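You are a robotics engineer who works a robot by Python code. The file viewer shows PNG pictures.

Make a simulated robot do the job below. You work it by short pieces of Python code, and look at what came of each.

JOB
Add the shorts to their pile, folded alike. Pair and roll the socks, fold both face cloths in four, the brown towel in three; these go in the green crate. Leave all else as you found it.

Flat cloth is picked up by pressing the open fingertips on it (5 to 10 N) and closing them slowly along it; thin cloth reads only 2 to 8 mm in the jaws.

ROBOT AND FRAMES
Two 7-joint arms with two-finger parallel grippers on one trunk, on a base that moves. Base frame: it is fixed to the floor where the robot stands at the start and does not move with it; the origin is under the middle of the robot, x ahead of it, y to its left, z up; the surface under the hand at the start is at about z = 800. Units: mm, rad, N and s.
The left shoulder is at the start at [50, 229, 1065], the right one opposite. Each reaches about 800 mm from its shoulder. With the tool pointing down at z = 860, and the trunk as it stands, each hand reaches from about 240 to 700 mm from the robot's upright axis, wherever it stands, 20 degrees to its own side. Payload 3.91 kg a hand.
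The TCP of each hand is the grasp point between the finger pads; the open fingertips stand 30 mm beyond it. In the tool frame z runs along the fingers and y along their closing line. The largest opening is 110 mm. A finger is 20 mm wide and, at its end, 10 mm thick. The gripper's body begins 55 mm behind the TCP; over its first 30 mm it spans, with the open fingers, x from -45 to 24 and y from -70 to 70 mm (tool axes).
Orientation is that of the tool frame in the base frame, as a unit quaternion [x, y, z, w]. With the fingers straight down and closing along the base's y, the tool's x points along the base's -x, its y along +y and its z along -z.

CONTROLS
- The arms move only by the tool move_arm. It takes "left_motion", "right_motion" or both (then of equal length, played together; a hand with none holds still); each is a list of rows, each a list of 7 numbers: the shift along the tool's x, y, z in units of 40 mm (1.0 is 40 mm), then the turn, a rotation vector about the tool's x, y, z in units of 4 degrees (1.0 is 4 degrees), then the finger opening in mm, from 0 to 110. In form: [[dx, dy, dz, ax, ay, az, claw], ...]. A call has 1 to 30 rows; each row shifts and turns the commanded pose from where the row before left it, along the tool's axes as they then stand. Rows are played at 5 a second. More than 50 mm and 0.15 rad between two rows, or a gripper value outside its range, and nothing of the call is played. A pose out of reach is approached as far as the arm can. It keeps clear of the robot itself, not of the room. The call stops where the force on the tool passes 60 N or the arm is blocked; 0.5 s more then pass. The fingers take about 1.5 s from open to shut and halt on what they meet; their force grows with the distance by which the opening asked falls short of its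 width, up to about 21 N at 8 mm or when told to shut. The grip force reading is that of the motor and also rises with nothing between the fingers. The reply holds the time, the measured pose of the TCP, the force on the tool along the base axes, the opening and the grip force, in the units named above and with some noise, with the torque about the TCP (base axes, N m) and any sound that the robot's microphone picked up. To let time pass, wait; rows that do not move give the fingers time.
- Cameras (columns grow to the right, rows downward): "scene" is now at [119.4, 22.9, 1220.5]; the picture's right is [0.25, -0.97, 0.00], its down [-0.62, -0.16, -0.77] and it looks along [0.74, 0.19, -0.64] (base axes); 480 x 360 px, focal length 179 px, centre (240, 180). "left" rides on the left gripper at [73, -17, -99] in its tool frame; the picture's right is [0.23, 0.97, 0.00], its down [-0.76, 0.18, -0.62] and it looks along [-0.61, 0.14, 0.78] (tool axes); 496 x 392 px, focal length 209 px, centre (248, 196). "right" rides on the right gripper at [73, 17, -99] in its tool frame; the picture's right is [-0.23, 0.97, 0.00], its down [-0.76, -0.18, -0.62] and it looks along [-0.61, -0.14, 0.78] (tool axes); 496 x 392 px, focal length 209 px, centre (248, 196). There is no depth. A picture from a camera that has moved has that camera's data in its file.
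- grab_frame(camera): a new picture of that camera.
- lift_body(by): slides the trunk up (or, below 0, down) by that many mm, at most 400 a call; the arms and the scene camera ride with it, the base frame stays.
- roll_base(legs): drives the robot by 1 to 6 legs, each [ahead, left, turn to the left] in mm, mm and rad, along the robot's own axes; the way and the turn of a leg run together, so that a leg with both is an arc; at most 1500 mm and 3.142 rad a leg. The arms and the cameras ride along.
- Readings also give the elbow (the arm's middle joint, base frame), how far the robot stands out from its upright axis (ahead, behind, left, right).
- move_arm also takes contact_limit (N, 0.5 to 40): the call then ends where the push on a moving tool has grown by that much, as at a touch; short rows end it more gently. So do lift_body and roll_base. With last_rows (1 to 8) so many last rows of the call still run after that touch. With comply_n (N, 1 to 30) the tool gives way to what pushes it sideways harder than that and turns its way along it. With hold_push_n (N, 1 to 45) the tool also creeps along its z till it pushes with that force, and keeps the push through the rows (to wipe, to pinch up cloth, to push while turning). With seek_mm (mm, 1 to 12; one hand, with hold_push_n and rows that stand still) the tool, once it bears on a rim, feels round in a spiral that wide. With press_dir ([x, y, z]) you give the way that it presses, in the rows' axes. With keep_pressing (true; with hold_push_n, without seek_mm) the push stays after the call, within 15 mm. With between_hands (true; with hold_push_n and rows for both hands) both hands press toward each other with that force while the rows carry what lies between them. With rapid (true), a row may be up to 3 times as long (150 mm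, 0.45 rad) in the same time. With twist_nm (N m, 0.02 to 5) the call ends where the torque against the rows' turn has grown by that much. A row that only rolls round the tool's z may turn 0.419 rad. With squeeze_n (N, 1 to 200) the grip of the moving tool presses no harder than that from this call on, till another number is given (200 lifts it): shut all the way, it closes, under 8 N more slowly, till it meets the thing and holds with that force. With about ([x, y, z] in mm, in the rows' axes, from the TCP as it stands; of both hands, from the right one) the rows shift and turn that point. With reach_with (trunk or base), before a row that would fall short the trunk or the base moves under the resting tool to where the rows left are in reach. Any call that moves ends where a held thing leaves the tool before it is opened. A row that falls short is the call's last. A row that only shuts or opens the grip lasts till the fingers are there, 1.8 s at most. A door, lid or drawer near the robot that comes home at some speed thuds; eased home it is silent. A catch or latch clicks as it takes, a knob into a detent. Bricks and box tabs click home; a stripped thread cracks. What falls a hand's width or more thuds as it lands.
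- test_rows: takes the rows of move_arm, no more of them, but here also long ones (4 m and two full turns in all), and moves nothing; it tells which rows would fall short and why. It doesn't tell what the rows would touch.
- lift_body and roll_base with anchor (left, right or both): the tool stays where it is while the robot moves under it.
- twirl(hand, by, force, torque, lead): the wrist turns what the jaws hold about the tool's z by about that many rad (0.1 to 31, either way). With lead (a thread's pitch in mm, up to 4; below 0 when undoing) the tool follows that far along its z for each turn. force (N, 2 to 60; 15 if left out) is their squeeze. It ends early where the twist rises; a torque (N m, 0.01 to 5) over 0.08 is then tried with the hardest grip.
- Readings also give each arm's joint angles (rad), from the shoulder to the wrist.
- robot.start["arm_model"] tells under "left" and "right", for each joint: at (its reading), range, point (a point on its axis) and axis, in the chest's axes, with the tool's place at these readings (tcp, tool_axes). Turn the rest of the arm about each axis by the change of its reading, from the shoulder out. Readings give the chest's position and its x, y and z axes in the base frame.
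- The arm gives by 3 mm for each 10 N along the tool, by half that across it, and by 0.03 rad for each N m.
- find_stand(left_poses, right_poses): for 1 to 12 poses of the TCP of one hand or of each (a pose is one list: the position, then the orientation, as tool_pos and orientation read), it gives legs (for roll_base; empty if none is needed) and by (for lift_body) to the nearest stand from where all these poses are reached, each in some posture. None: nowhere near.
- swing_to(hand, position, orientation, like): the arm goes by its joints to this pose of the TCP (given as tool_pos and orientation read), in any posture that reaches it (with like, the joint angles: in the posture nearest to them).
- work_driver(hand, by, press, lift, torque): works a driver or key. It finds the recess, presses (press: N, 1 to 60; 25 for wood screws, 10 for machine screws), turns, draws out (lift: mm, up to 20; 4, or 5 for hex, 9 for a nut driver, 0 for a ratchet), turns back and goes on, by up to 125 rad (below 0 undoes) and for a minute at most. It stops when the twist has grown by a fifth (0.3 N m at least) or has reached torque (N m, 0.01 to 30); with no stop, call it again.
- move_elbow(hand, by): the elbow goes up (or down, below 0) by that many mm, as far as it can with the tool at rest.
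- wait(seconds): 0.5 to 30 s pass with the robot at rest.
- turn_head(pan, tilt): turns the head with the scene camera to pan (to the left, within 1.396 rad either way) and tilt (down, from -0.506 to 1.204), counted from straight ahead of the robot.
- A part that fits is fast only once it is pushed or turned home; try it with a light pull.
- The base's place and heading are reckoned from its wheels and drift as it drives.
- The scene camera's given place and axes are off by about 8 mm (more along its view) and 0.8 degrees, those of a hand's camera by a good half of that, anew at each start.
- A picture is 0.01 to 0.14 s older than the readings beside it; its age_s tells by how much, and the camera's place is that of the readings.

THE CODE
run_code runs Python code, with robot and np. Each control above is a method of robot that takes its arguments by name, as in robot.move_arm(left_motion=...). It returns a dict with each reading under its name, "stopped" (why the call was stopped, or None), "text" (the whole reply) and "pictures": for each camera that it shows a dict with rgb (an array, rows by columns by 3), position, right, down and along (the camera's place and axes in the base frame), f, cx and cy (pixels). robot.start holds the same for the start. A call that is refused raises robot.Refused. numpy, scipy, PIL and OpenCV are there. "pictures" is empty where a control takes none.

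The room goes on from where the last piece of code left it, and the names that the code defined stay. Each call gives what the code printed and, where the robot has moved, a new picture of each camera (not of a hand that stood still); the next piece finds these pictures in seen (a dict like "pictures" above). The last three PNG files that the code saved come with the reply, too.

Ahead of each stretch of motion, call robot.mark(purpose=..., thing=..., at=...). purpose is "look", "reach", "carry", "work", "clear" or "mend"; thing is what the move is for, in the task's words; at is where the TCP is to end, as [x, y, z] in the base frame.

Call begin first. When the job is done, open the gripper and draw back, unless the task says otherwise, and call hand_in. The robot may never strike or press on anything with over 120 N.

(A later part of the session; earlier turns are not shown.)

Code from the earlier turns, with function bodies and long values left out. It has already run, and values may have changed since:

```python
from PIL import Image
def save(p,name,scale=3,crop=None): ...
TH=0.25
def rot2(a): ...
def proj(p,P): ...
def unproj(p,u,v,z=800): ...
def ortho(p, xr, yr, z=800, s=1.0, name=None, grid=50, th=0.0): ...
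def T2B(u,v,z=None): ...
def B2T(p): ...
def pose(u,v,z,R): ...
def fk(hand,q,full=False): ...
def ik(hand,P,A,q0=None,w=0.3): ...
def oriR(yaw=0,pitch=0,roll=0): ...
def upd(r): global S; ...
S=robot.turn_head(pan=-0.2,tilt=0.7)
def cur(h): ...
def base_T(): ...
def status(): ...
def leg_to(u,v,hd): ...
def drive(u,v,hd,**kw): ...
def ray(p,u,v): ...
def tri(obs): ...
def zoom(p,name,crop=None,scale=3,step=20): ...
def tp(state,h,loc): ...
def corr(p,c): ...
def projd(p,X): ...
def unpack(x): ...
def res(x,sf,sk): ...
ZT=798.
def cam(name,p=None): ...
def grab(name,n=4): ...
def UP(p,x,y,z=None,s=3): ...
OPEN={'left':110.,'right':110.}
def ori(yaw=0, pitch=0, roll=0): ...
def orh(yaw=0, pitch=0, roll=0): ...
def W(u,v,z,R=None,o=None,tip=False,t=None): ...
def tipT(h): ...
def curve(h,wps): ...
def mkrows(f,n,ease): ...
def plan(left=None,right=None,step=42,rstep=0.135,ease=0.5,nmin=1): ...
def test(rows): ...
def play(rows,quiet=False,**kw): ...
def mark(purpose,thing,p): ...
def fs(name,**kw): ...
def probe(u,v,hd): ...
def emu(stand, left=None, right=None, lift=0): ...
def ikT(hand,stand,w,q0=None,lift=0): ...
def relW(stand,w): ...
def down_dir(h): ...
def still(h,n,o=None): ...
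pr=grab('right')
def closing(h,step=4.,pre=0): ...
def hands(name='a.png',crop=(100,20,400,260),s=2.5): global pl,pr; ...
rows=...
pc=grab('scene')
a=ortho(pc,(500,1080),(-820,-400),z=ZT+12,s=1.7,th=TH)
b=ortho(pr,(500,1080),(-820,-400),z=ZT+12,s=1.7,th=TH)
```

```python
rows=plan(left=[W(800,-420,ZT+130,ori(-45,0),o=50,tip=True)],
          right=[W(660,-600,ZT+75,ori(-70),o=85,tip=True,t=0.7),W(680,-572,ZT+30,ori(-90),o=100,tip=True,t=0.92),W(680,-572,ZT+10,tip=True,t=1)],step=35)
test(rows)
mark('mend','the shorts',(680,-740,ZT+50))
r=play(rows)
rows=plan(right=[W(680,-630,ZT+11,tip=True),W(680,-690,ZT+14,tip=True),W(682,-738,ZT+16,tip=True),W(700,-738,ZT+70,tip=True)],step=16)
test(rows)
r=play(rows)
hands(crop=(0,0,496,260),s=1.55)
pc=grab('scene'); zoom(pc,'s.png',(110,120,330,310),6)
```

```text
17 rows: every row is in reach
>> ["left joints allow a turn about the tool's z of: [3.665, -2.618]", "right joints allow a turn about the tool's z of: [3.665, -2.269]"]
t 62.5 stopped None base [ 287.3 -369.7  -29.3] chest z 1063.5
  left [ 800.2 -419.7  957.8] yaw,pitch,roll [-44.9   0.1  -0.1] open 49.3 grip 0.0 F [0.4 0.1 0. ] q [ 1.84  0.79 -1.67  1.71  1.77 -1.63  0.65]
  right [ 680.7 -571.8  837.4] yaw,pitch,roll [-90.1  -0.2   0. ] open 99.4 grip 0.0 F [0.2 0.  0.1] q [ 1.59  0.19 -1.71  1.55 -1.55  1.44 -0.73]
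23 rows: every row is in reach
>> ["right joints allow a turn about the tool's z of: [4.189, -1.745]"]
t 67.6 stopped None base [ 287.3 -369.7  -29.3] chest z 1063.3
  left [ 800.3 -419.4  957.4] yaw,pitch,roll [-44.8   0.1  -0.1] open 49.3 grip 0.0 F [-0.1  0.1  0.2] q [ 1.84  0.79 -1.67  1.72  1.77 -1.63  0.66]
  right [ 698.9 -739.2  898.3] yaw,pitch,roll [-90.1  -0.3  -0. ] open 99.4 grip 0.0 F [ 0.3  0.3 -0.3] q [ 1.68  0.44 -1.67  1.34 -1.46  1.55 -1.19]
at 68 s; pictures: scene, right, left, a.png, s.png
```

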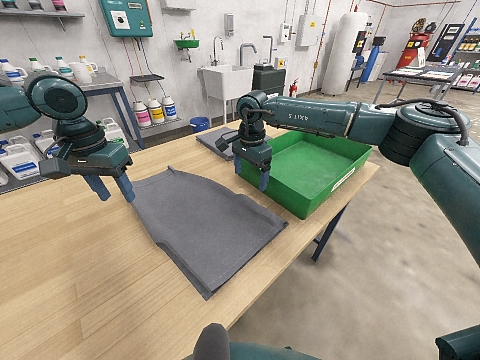

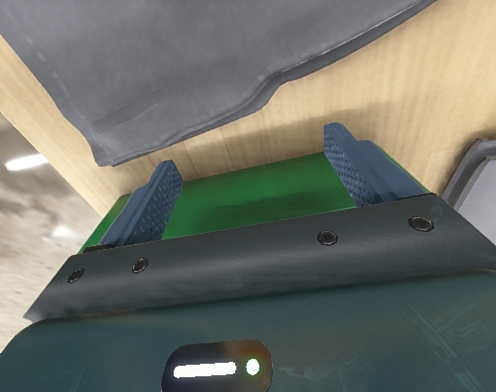

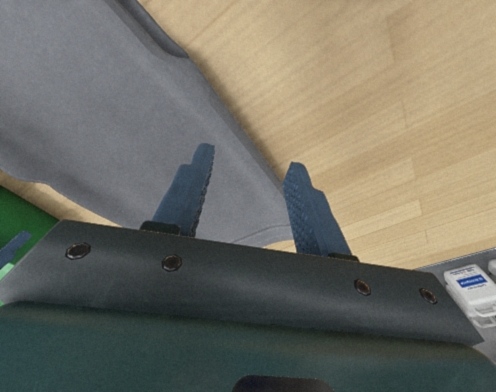

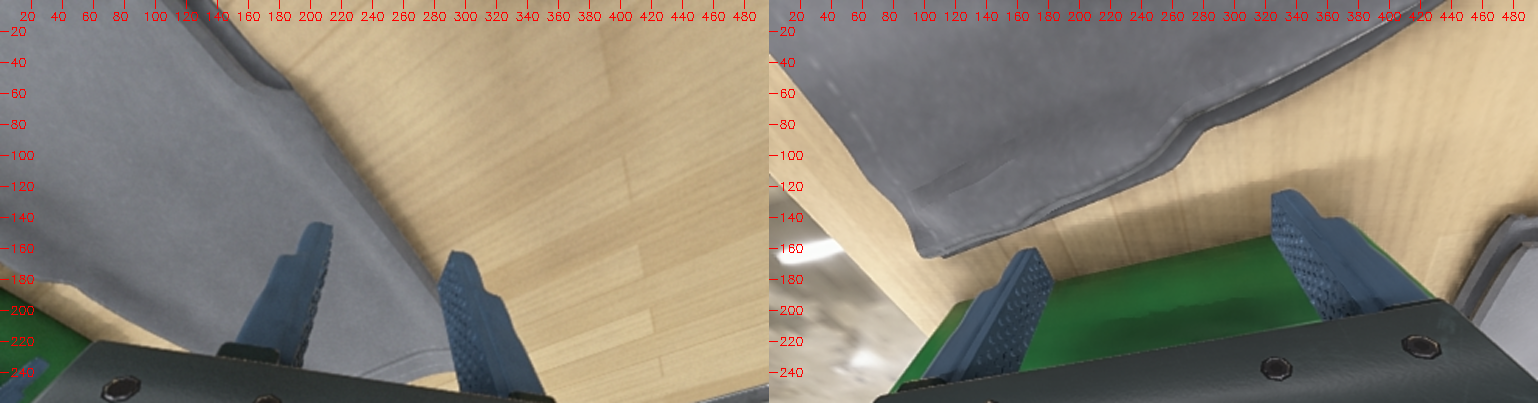

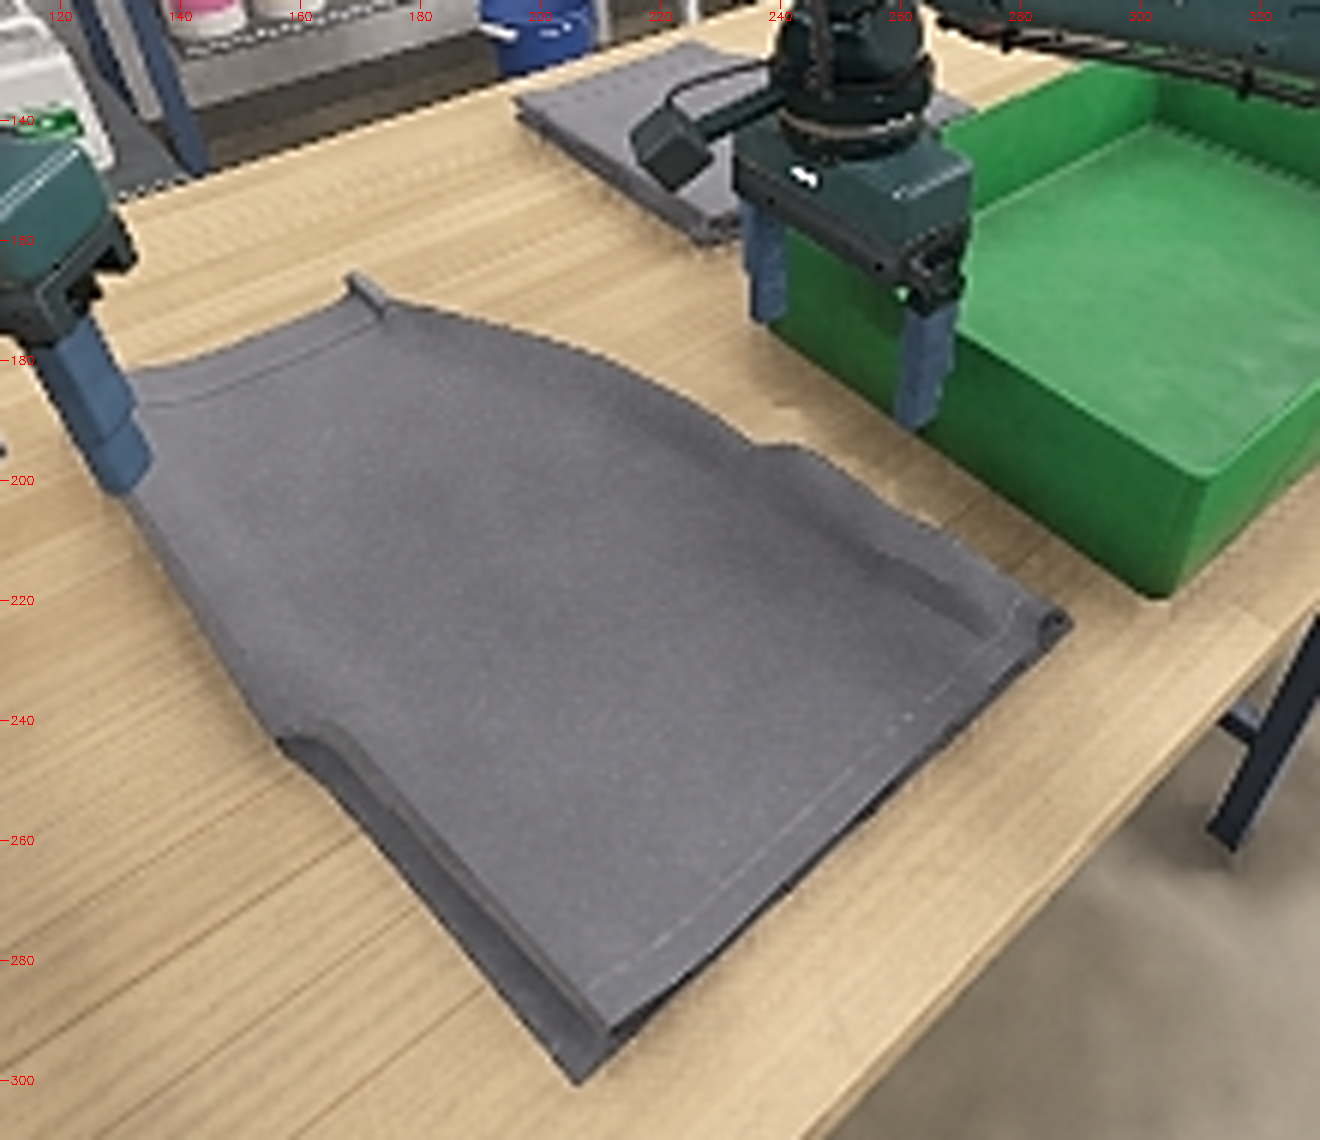

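```python
status()
pc=grab('scene');pl=grab('left');pr=grab('right')
a=ortho(pc,(500,1080),(-800,-400),z=ZT+8,s=1.3,th=TH)
b=ortho(pl,(500,1080),(-800,-400),z=ZT+8,s=1.3,th=TH)
c=ortho(pr,(500,1080),(-800,-400),z=ZT+8,s=1.3,th=TH)
Image.fromarray(np.hstack([a,b,c])).save('o1.png')
```

```text
t 67.6 stopped None base [ 287.3 -369.7  -29.3] chest z 1063.3
  left [ 800.3 -419.4  957.4] yaw,pitch,roll [-44.8   0.1  -0.1] open 49.3 grip 0.0 F [-0.1  0.1  0.2] q [ 1.84  0.79 -1.67  1.72  1.77 -1.63  0.66]
  right [ 698.9 -739.2  898.3] yaw,pitch,roll [-90.1  -0.3  -0. ] open 99.4 grip 0.0 F [ 0.3  0.3 -0.3] q [ 1.68  0.44 -1.67  1.34 -1.46  1.55 -1.19]
at 68 s; pictures: o1.png
```

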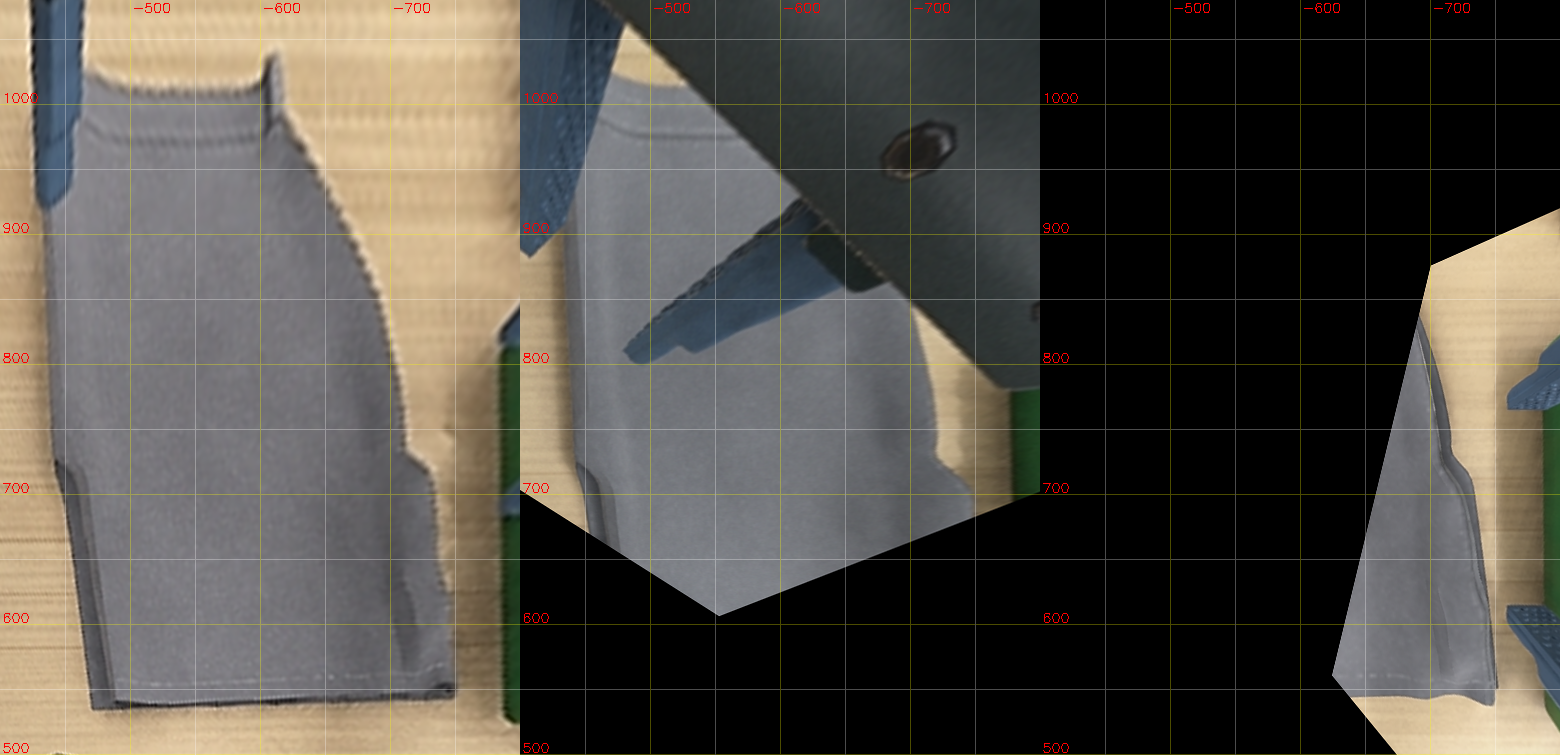

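```python
print(S['stands out'])
for v in (-860,-880,-900,-920): print(v,probe(345,v,0))
def layW(v): return [W(1090,v,1150,ori(-90,55),tip=True),W(1140,v,1075,ori(-90,62),tip=True),W(1105,v,1040,ori(-90,55),tip=True),W(1050,v,985,ori(-90,45),tip=True),W(990,v,915,ori(-90,35),tip=True),W(935,v,850,ori(-90,27),tip=True)]
for stand in [(350,-860,0),(350,-890,0),(340,-890,0)]:
    for lift in (0,100):
        print(stand,lift,[round(ikT('left',stand,w,lift=lift)[1]) for w in layW(-844)],[round(ikT('right',stand,w,lift=lift)[1]) for w in layW(-1067)],emu(stand,layW(-844),layW(-1067),lift))
rows=plan(left=[W(765,-460,ZT+70,ori(-85),o=56,tip=True,t=0.65),W(759,-466,ZT+22,ori(-87.6),o=56,tip=True,t=1)],
          right=[W(760,-694,ZT+55,ori(-88),o=60,tip=True,t=0.65),W(768,-688,ZT+22,ori(-87.6),o=56,tip=True,t=1)],step=30)
test(rows)
```

```text
[600.0, 300.0, 500.0, 410.0]
-860 None
-880 None
-900 None
-920 None
(350, -860, 0) 0 [0, 0, 0, 0, 0, 0] [0, 0, 0, 0, 0, 0] every row is in reach
(350, -860, 0) 100 [0, 0, 0, 0, 0, 0] [0, 0, 0, 0, 0, 0] every row is in reach
(350, -890, 0) 0 [0, 0, 0, 0, 0, 0] [0, 0, 0, 0, 0, 0] every row is in reach
(350, -890, 0) 100 [0, 0, 0, 0, 0, 0] [0, 0, 0, 0, 0, 0] every row is in reach
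(340, -890, 0) 0 [0, 0, 0, 0, 0, 0] [0, 0, 0, 0, 0, 0] every row is in reach
(340, -890, 0) 100 [0, 0, 0, 0, 0, 0] [0, 0, 0, 0, 0, 0] every row is in reach
11 rows: every row is in reach
at 68 s; pictures: scene
```

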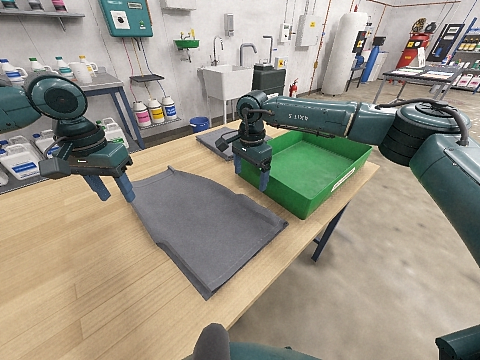

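```python
mark('reach','the shorts',(768,-688,ZT+34))
r=play(rows,quiet=True)
r=play({'left':still('left',7),'right':still('right',7)},hold_push_n=7)
print(tipT('left'),tipT('right'))
hands('b.png')
def closing(h,step=5.5,pre=0):
    o=OPEN[h]; rows=still(h,pre)
    while o-step>11: o-=step; rows.append([0,0,0,0,0,0,float(o)])
    rows+=[[0,0,0,0,0,0,6.],[0,0,0,0,0,0,0.]]
    return rows
r=play({'left':closing('left',7),'right':closing('right',7)},hold_push_n=7)
hands()
pc=grab('scene'); zoom(pc,'s.png',(110,120,330,310),6)
```

```text
>> ["left joints allow a turn about the tool's z of: [2.967, -2.793]", "right joints allow a turn about the tool's z of: [4.363, -1.571]"]
>> ["left joints allow a turn about the tool's z of: [2.967, -2.793]", "right joints allow a turn about the tool's z of: [4.363, -1.571]"]
t 72.1 stopped None base [ 287.3 -369.7  -29.3] chest z 1063.3
  left [ 758.2 -466.5  834.5] yaw,pitch,roll [-87.7   0.1  -0.1] open 55.2 grip 0.0 F [ 1.4 -0.6  6.1] q [ 1.6   0.66 -1.73  1.77  1.57 -1.42  0.09]
  right [ 768.4 -687.1  834.2] yaw,pitch,roll [-87.5   0.2  -0.3] open 56.1 grip 0.0 F [-0.   0.3  1.7] q [ 1.56  0.13 -1.7   0.97 -1.52  1.46 -1.29]
[ 758.19972826 -466.52043919  804.50006002] [ 768.51858788 -687.20536845  804.20053998]
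>> ["left joints allow a turn about the tool's z of: [2.967, -2.793]", "right joints allow a turn about the tool's z of: [4.363, -1.571]"]
t 75.7 stopped None base [ 287.3 -369.7  -29.3] chest z 1063.1
  left [ 758.3 -466.8  833.6] yaw,pitch,roll [-87.5  -0.1  -0.4] open 4.6 grip 20.3 F [ 1.2 -2.8  7.1] q [ 1.6   0.66 -1.73  1.77  1.57 -1.42  0.09]
  right [ 768.3 -687.1  829.7] yaw,pitch,roll [-87.7   0.5  -0.1] open 4.0 grip 20.9 F [ 0.  -0.2  7.2] q [ 1.55  0.13 -1.7   0.97 -1.52  1.44 -1.29]
at 76 s; pictures: scene, right, left, b.png, a.png, s.png
```

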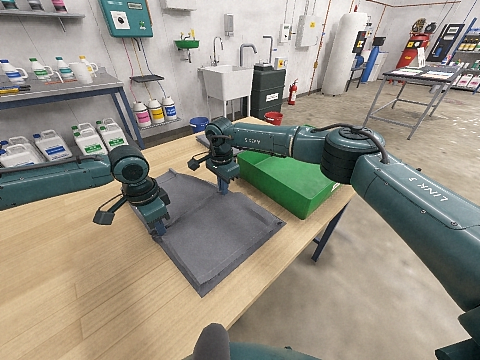

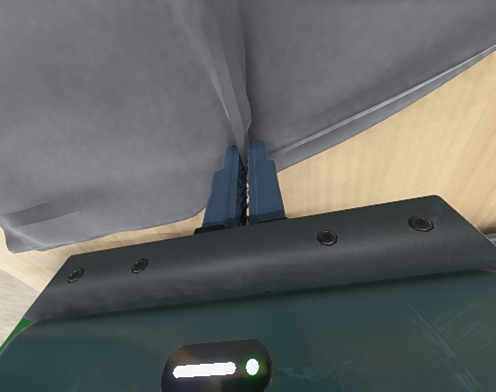

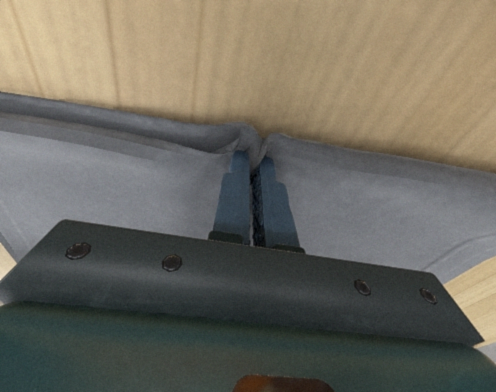

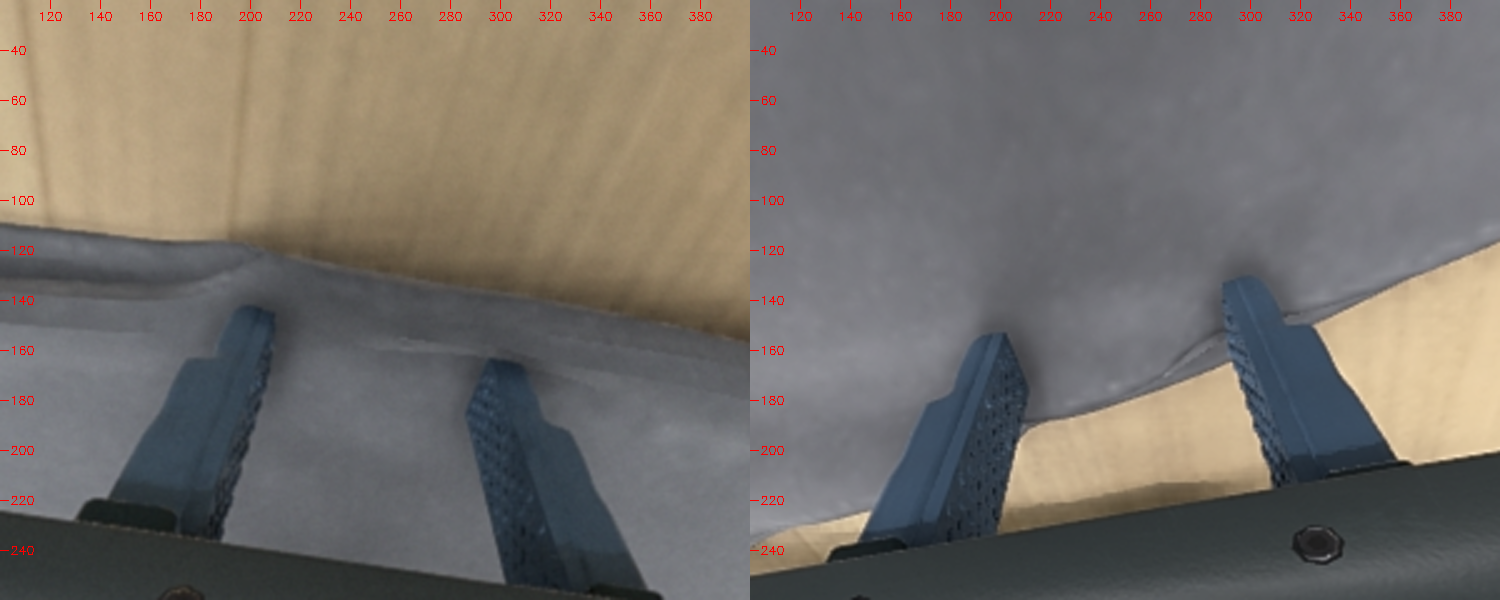

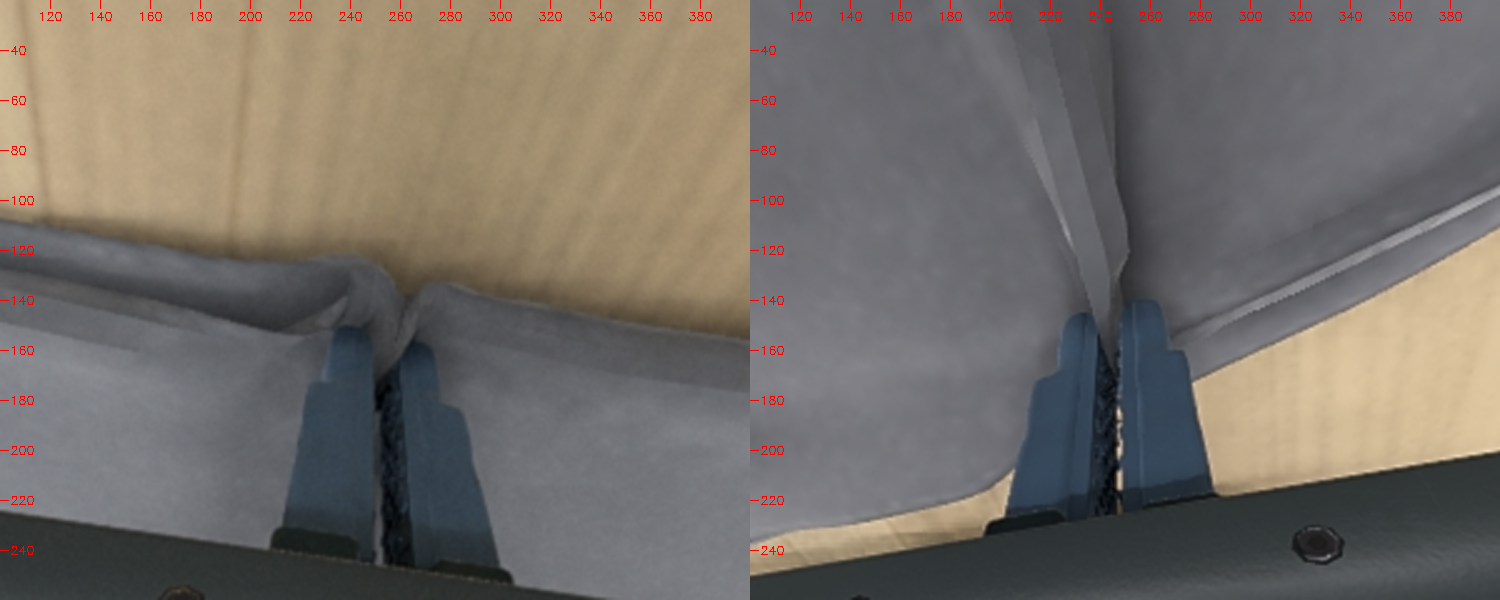

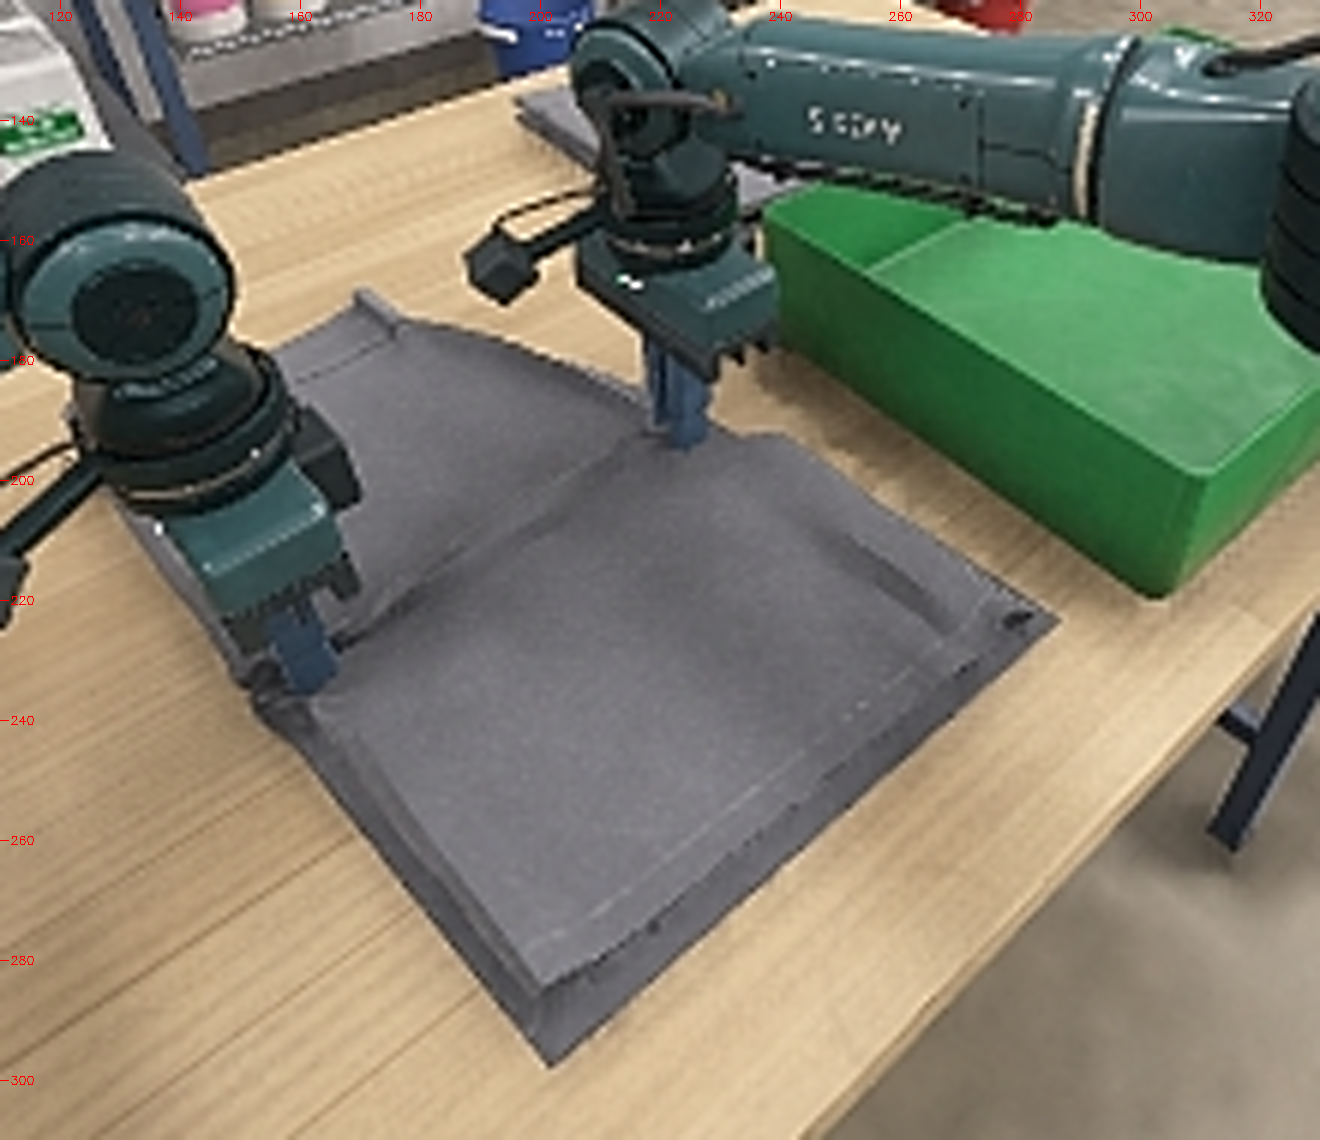

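```python
mark('mend','the shorts',(768,-697,ZT+33))
r=play({'right':[[0,0,-0.03,0,0,0,20.]]},quiet=True)
rows=plan(right=[W(768,-690,ZT+42,ori(-80),o=45,tip=True,t=0.2),W(768,-696,ZT+48,ori(-10,0,2),o=52,tip=True,t=0.85),W(768,-697,ZT+34,ori(5,0,3),o=52,tip=True,t=1)],step=30,rstep=0.145,ease=0.2)
test(rows)
r=play(rows)
hands()
a=ortho(pr,(690,850),(-790,-610),z=ZT+4,s=4,th=TH,grid=10,name='o1.png')
```

```text
>> ["right joints allow a turn about the tool's z of: [4.363, -1.571]"]
15 rows: every row is in reach
>> ["right joints allow a turn about the tool's z of: [5.934, 0.0]"]
t 80.4 stopped None base [ 287.3 -369.7  -29.3] chest z 1063.1
  left [ 758.4 -466.8  833.5] yaw,pitch,roll [-87.5  -0.1  -0.4] open 4.6 grip 20.6 F [ 0.6 -2.1  7.9] q [ 1.6   0.66 -1.73  1.77  1.57 -1.42  0.09]
  right [ 768.2 -699.2  859.3] yaw,pitch,roll [ 5.  -0.3  3. ] open 51.5 grip 0.0 F [0.5 0.2 0.2] q [ 1.56  0.15 -1.61  0.93 -1.5   1.52 -2.97]
at 80 s; pictures: scene, right, a.png, o1.png
```

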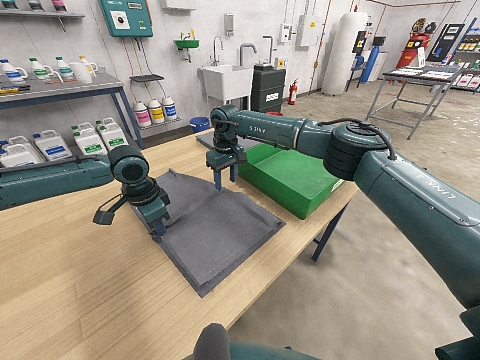

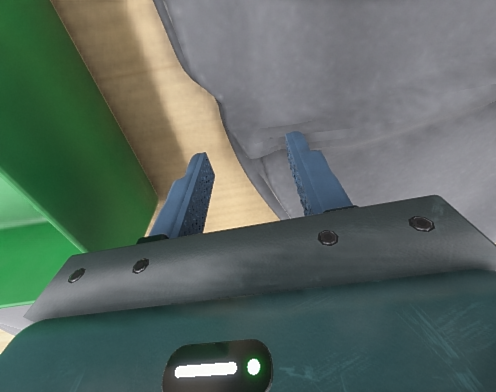

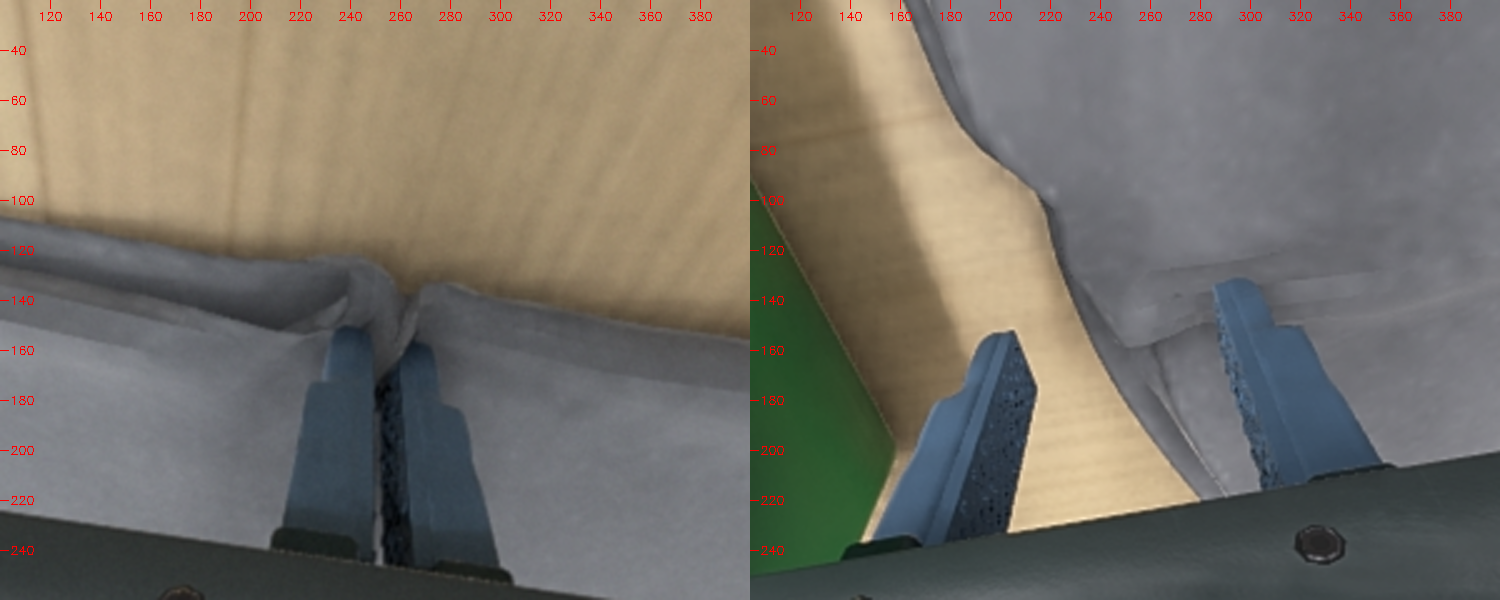

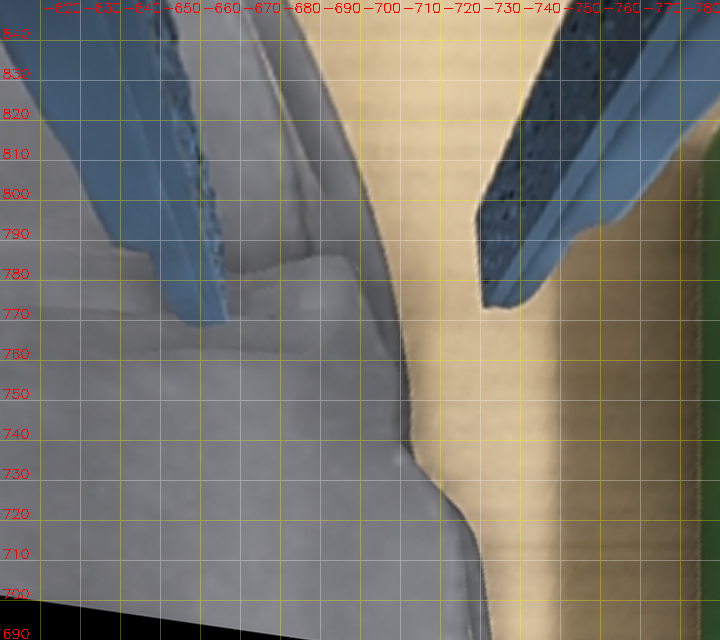

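```python
mark('reach','the shorts',(768,-672,ZT+32))
r=play(plan(right=[W(767,-691,ZT+12,ori(3,0,3),tip=True)],step=15),quiet=True)
r=play({'right':still('right',7)},hold_push_n=7)
hands('b.png')
def edge_close(h,side,step=5.,frac=0.8):
    # side=+1: the finger on tool +y stays nearly put
    o=OPEN[h]; rows=[]
    while o-step>9: o-=step; rows.append([0,side*frac*step/2/40,0,0,0,0,float(o)])
    rows+=[[0,0,0,0,0,0,5.],[0,0,0,0,0,0,0.]]
    return rows
r=play({'right':edge_close('right',+1)},hold_push_n=7)
hands()
pc=grab('scene'); zoom(pc,'s.png',(110,120,330,310),6)
```

```text
>> ["right joints allow a turn about the tool's z of: [5.934, 0.0]"]
>> ["right joints allow a turn about the tool's z of: [5.934, 0.0]"]
t 82.6 stopped None base [ 287.3 -369.7  -29.3] chest z 1063.2
  left [ 758.3 -466.7  833.6] yaw,pitch,roll [-87.5  -0.1  -0.4] open 4.6 grip 20.8 F [ 1.1 -2.6  7.2] q [ 1.6   0.66 -1.73  1.77  1.57 -1.42  0.09]
  right [ 767.4 -692.3  828. ] yaw,pitch,roll [ 3.1 -0.   3.1] open 51.5 grip 0.0 F [ 0.3 -0.7  6.5] q [ 1.51  0.15 -1.63  0.94 -1.52  1.47 -2.92]
>> ["right joints allow a turn about the tool's z of: [5.934, 0.0]"]
t 85.2 stopped None base [ 287.3 -369.7  -29.3] chest z 1063.1
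  left [ 758.3 -466.8  833.6] yaw,pitch,roll [-87.5  -0.1  -0.4] open 4.6 grip 20.8 F [ 1.3 -2.9  7.1] q [ 1.6   0.66 -1.73  1.77  1.57 -1.42  0.09]
  right [ 766.4 -676.2  832.1] yaw,pitch,roll [2.9 0.3 3.1] open 9.7 grip 19.9 F [-0.1 -0.7  9.7] q [ 1.52  0.14 -1.63  0.98 -1.52  1.46 -2.87]
at 85 s; pictures: scene, right, b.png, a.png, s.png
```

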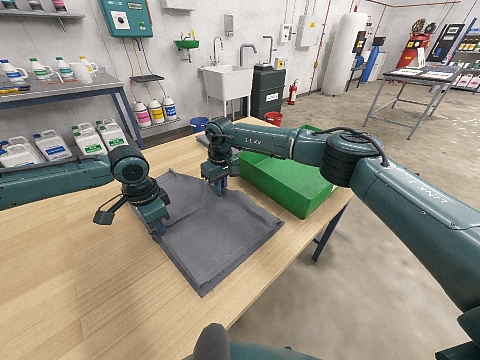

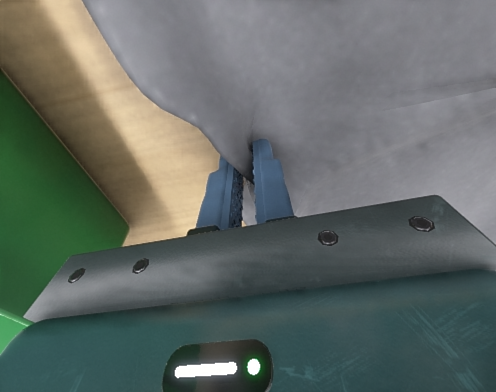

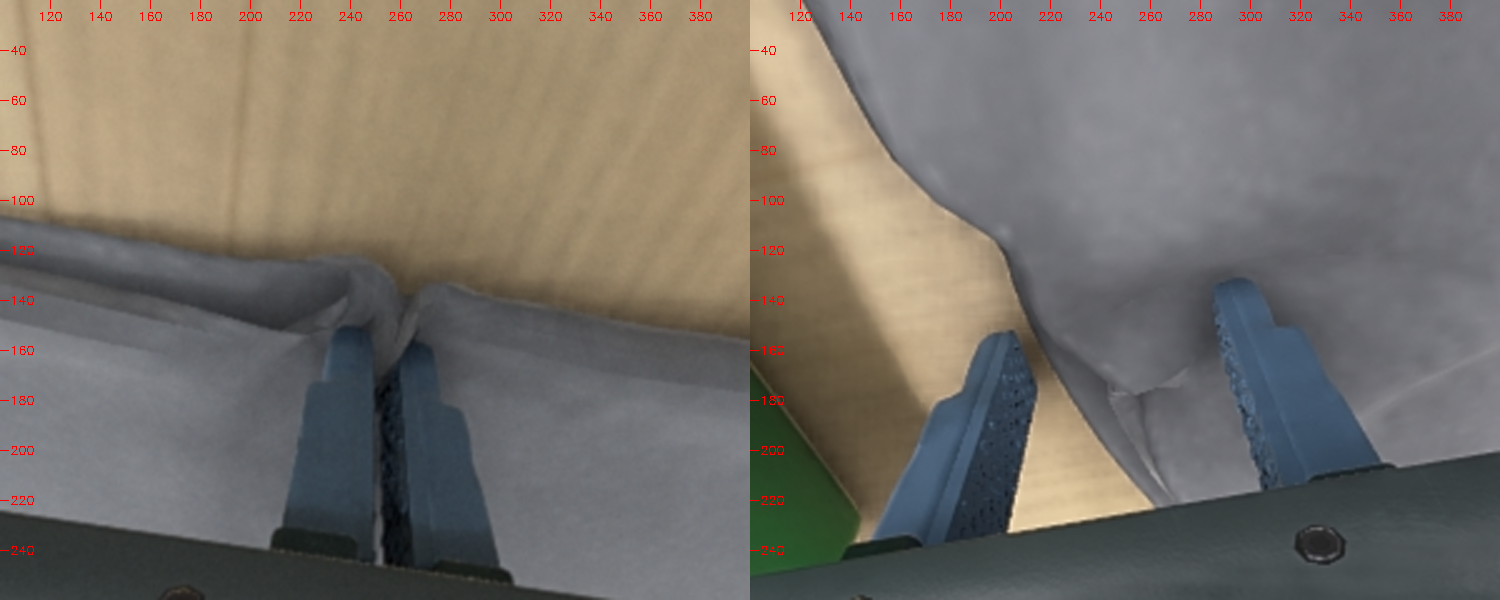

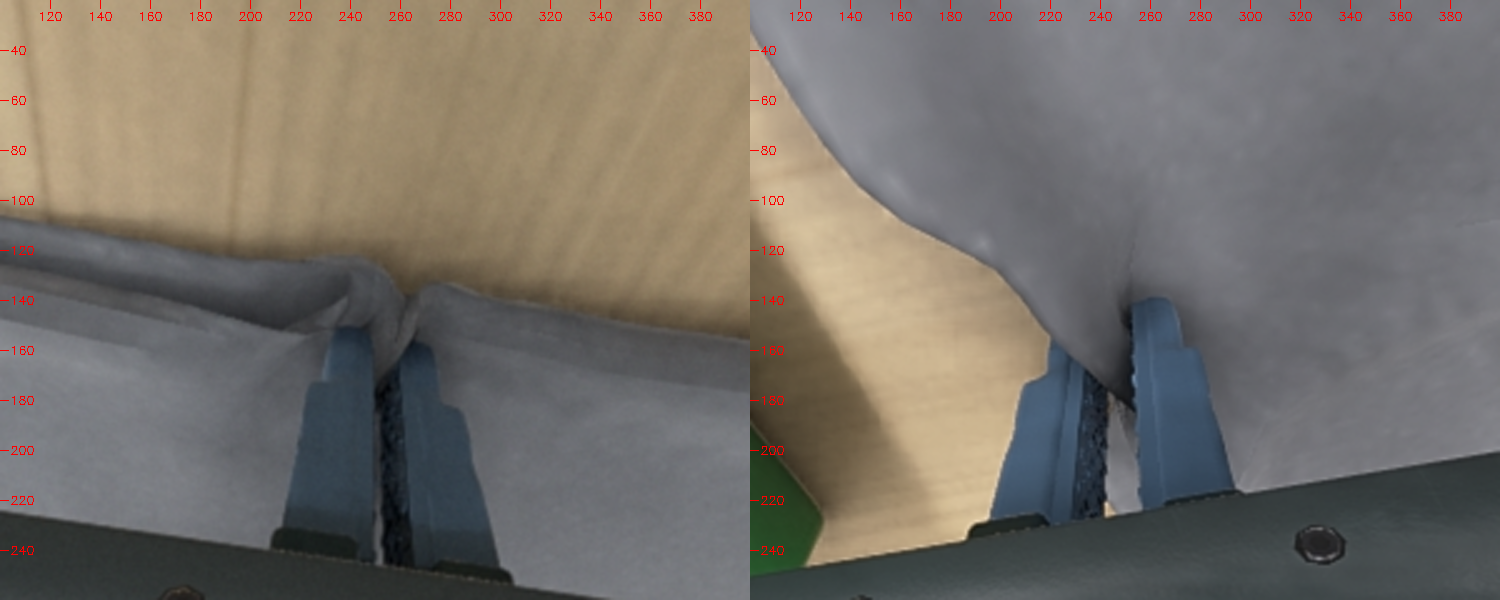

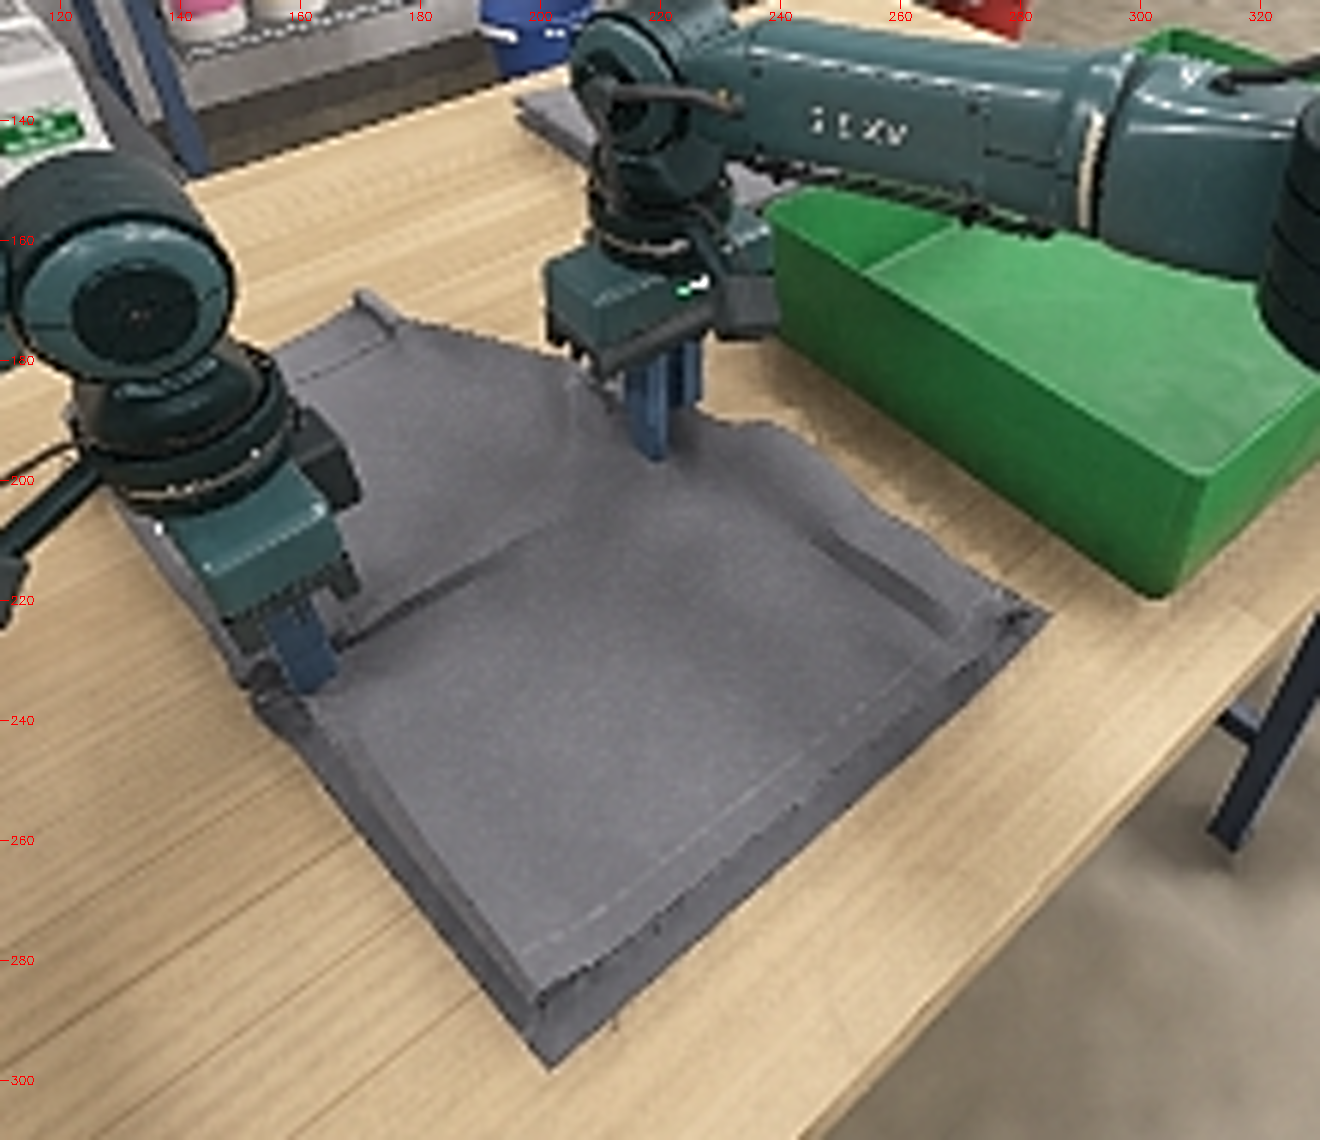

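```python
print(tipT('left'),tipT('right'))
rows=plan(left=[W(759,-467,ZT+60,ori(-88),tip=True,t=0.3),W(765,-467,ZT+200,ori(-90,8),tip=True,t=1)],
          right=[W(766,-676,ZT+58,ori(0,0,12),tip=True,t=0.3),W(769,-678,ZT+198,ori(-3,8,35),tip=True,t=1)],step=25)
test(rows)
mark('work','the shorts',(769,-690,ZT+225))
r=play(rows)
hands(crop=(0,0,496,260),s=1.55)
pc=grab('scene'); zoom(pc,'s.png',(80,80,330,310),5)
```

```text
[ 758.21748073 -467.0205979   803.60077997] [ 766.58276897 -674.62655376  802.14376744]
10 rows: every row is in reach
>> ["left joints allow a turn about the tool's z of: [2.967, -2.967]", "right joints allow a turn about the tool's z of: [6.283, 0.0]"]
t 87.6 stopped None base [ 287.3 -369.7  -29.3] chest z 1062.6
  left [ 760.3 -468.3 1025.2] yaw,pitch,roll [-90.    7.9   0.3] open 4.2 grip 21.0 F [ 0.2 -2.4 -1.1] q [ 1.92  0.62 -1.55  1.73  1.75 -1.76  0.06]
  right [ 766.7 -693.5 1013.7] yaw,pitch,roll [-3.1  7.6 35. ] open 6.4 grip 14.5 F [ 0.4  3.  -1.2] q [ 1.64  0.25 -1.27  0.81 -1.13  1.67 -2.98]
at 88 s; pictures: scene, right, left, a.png, s.png
```

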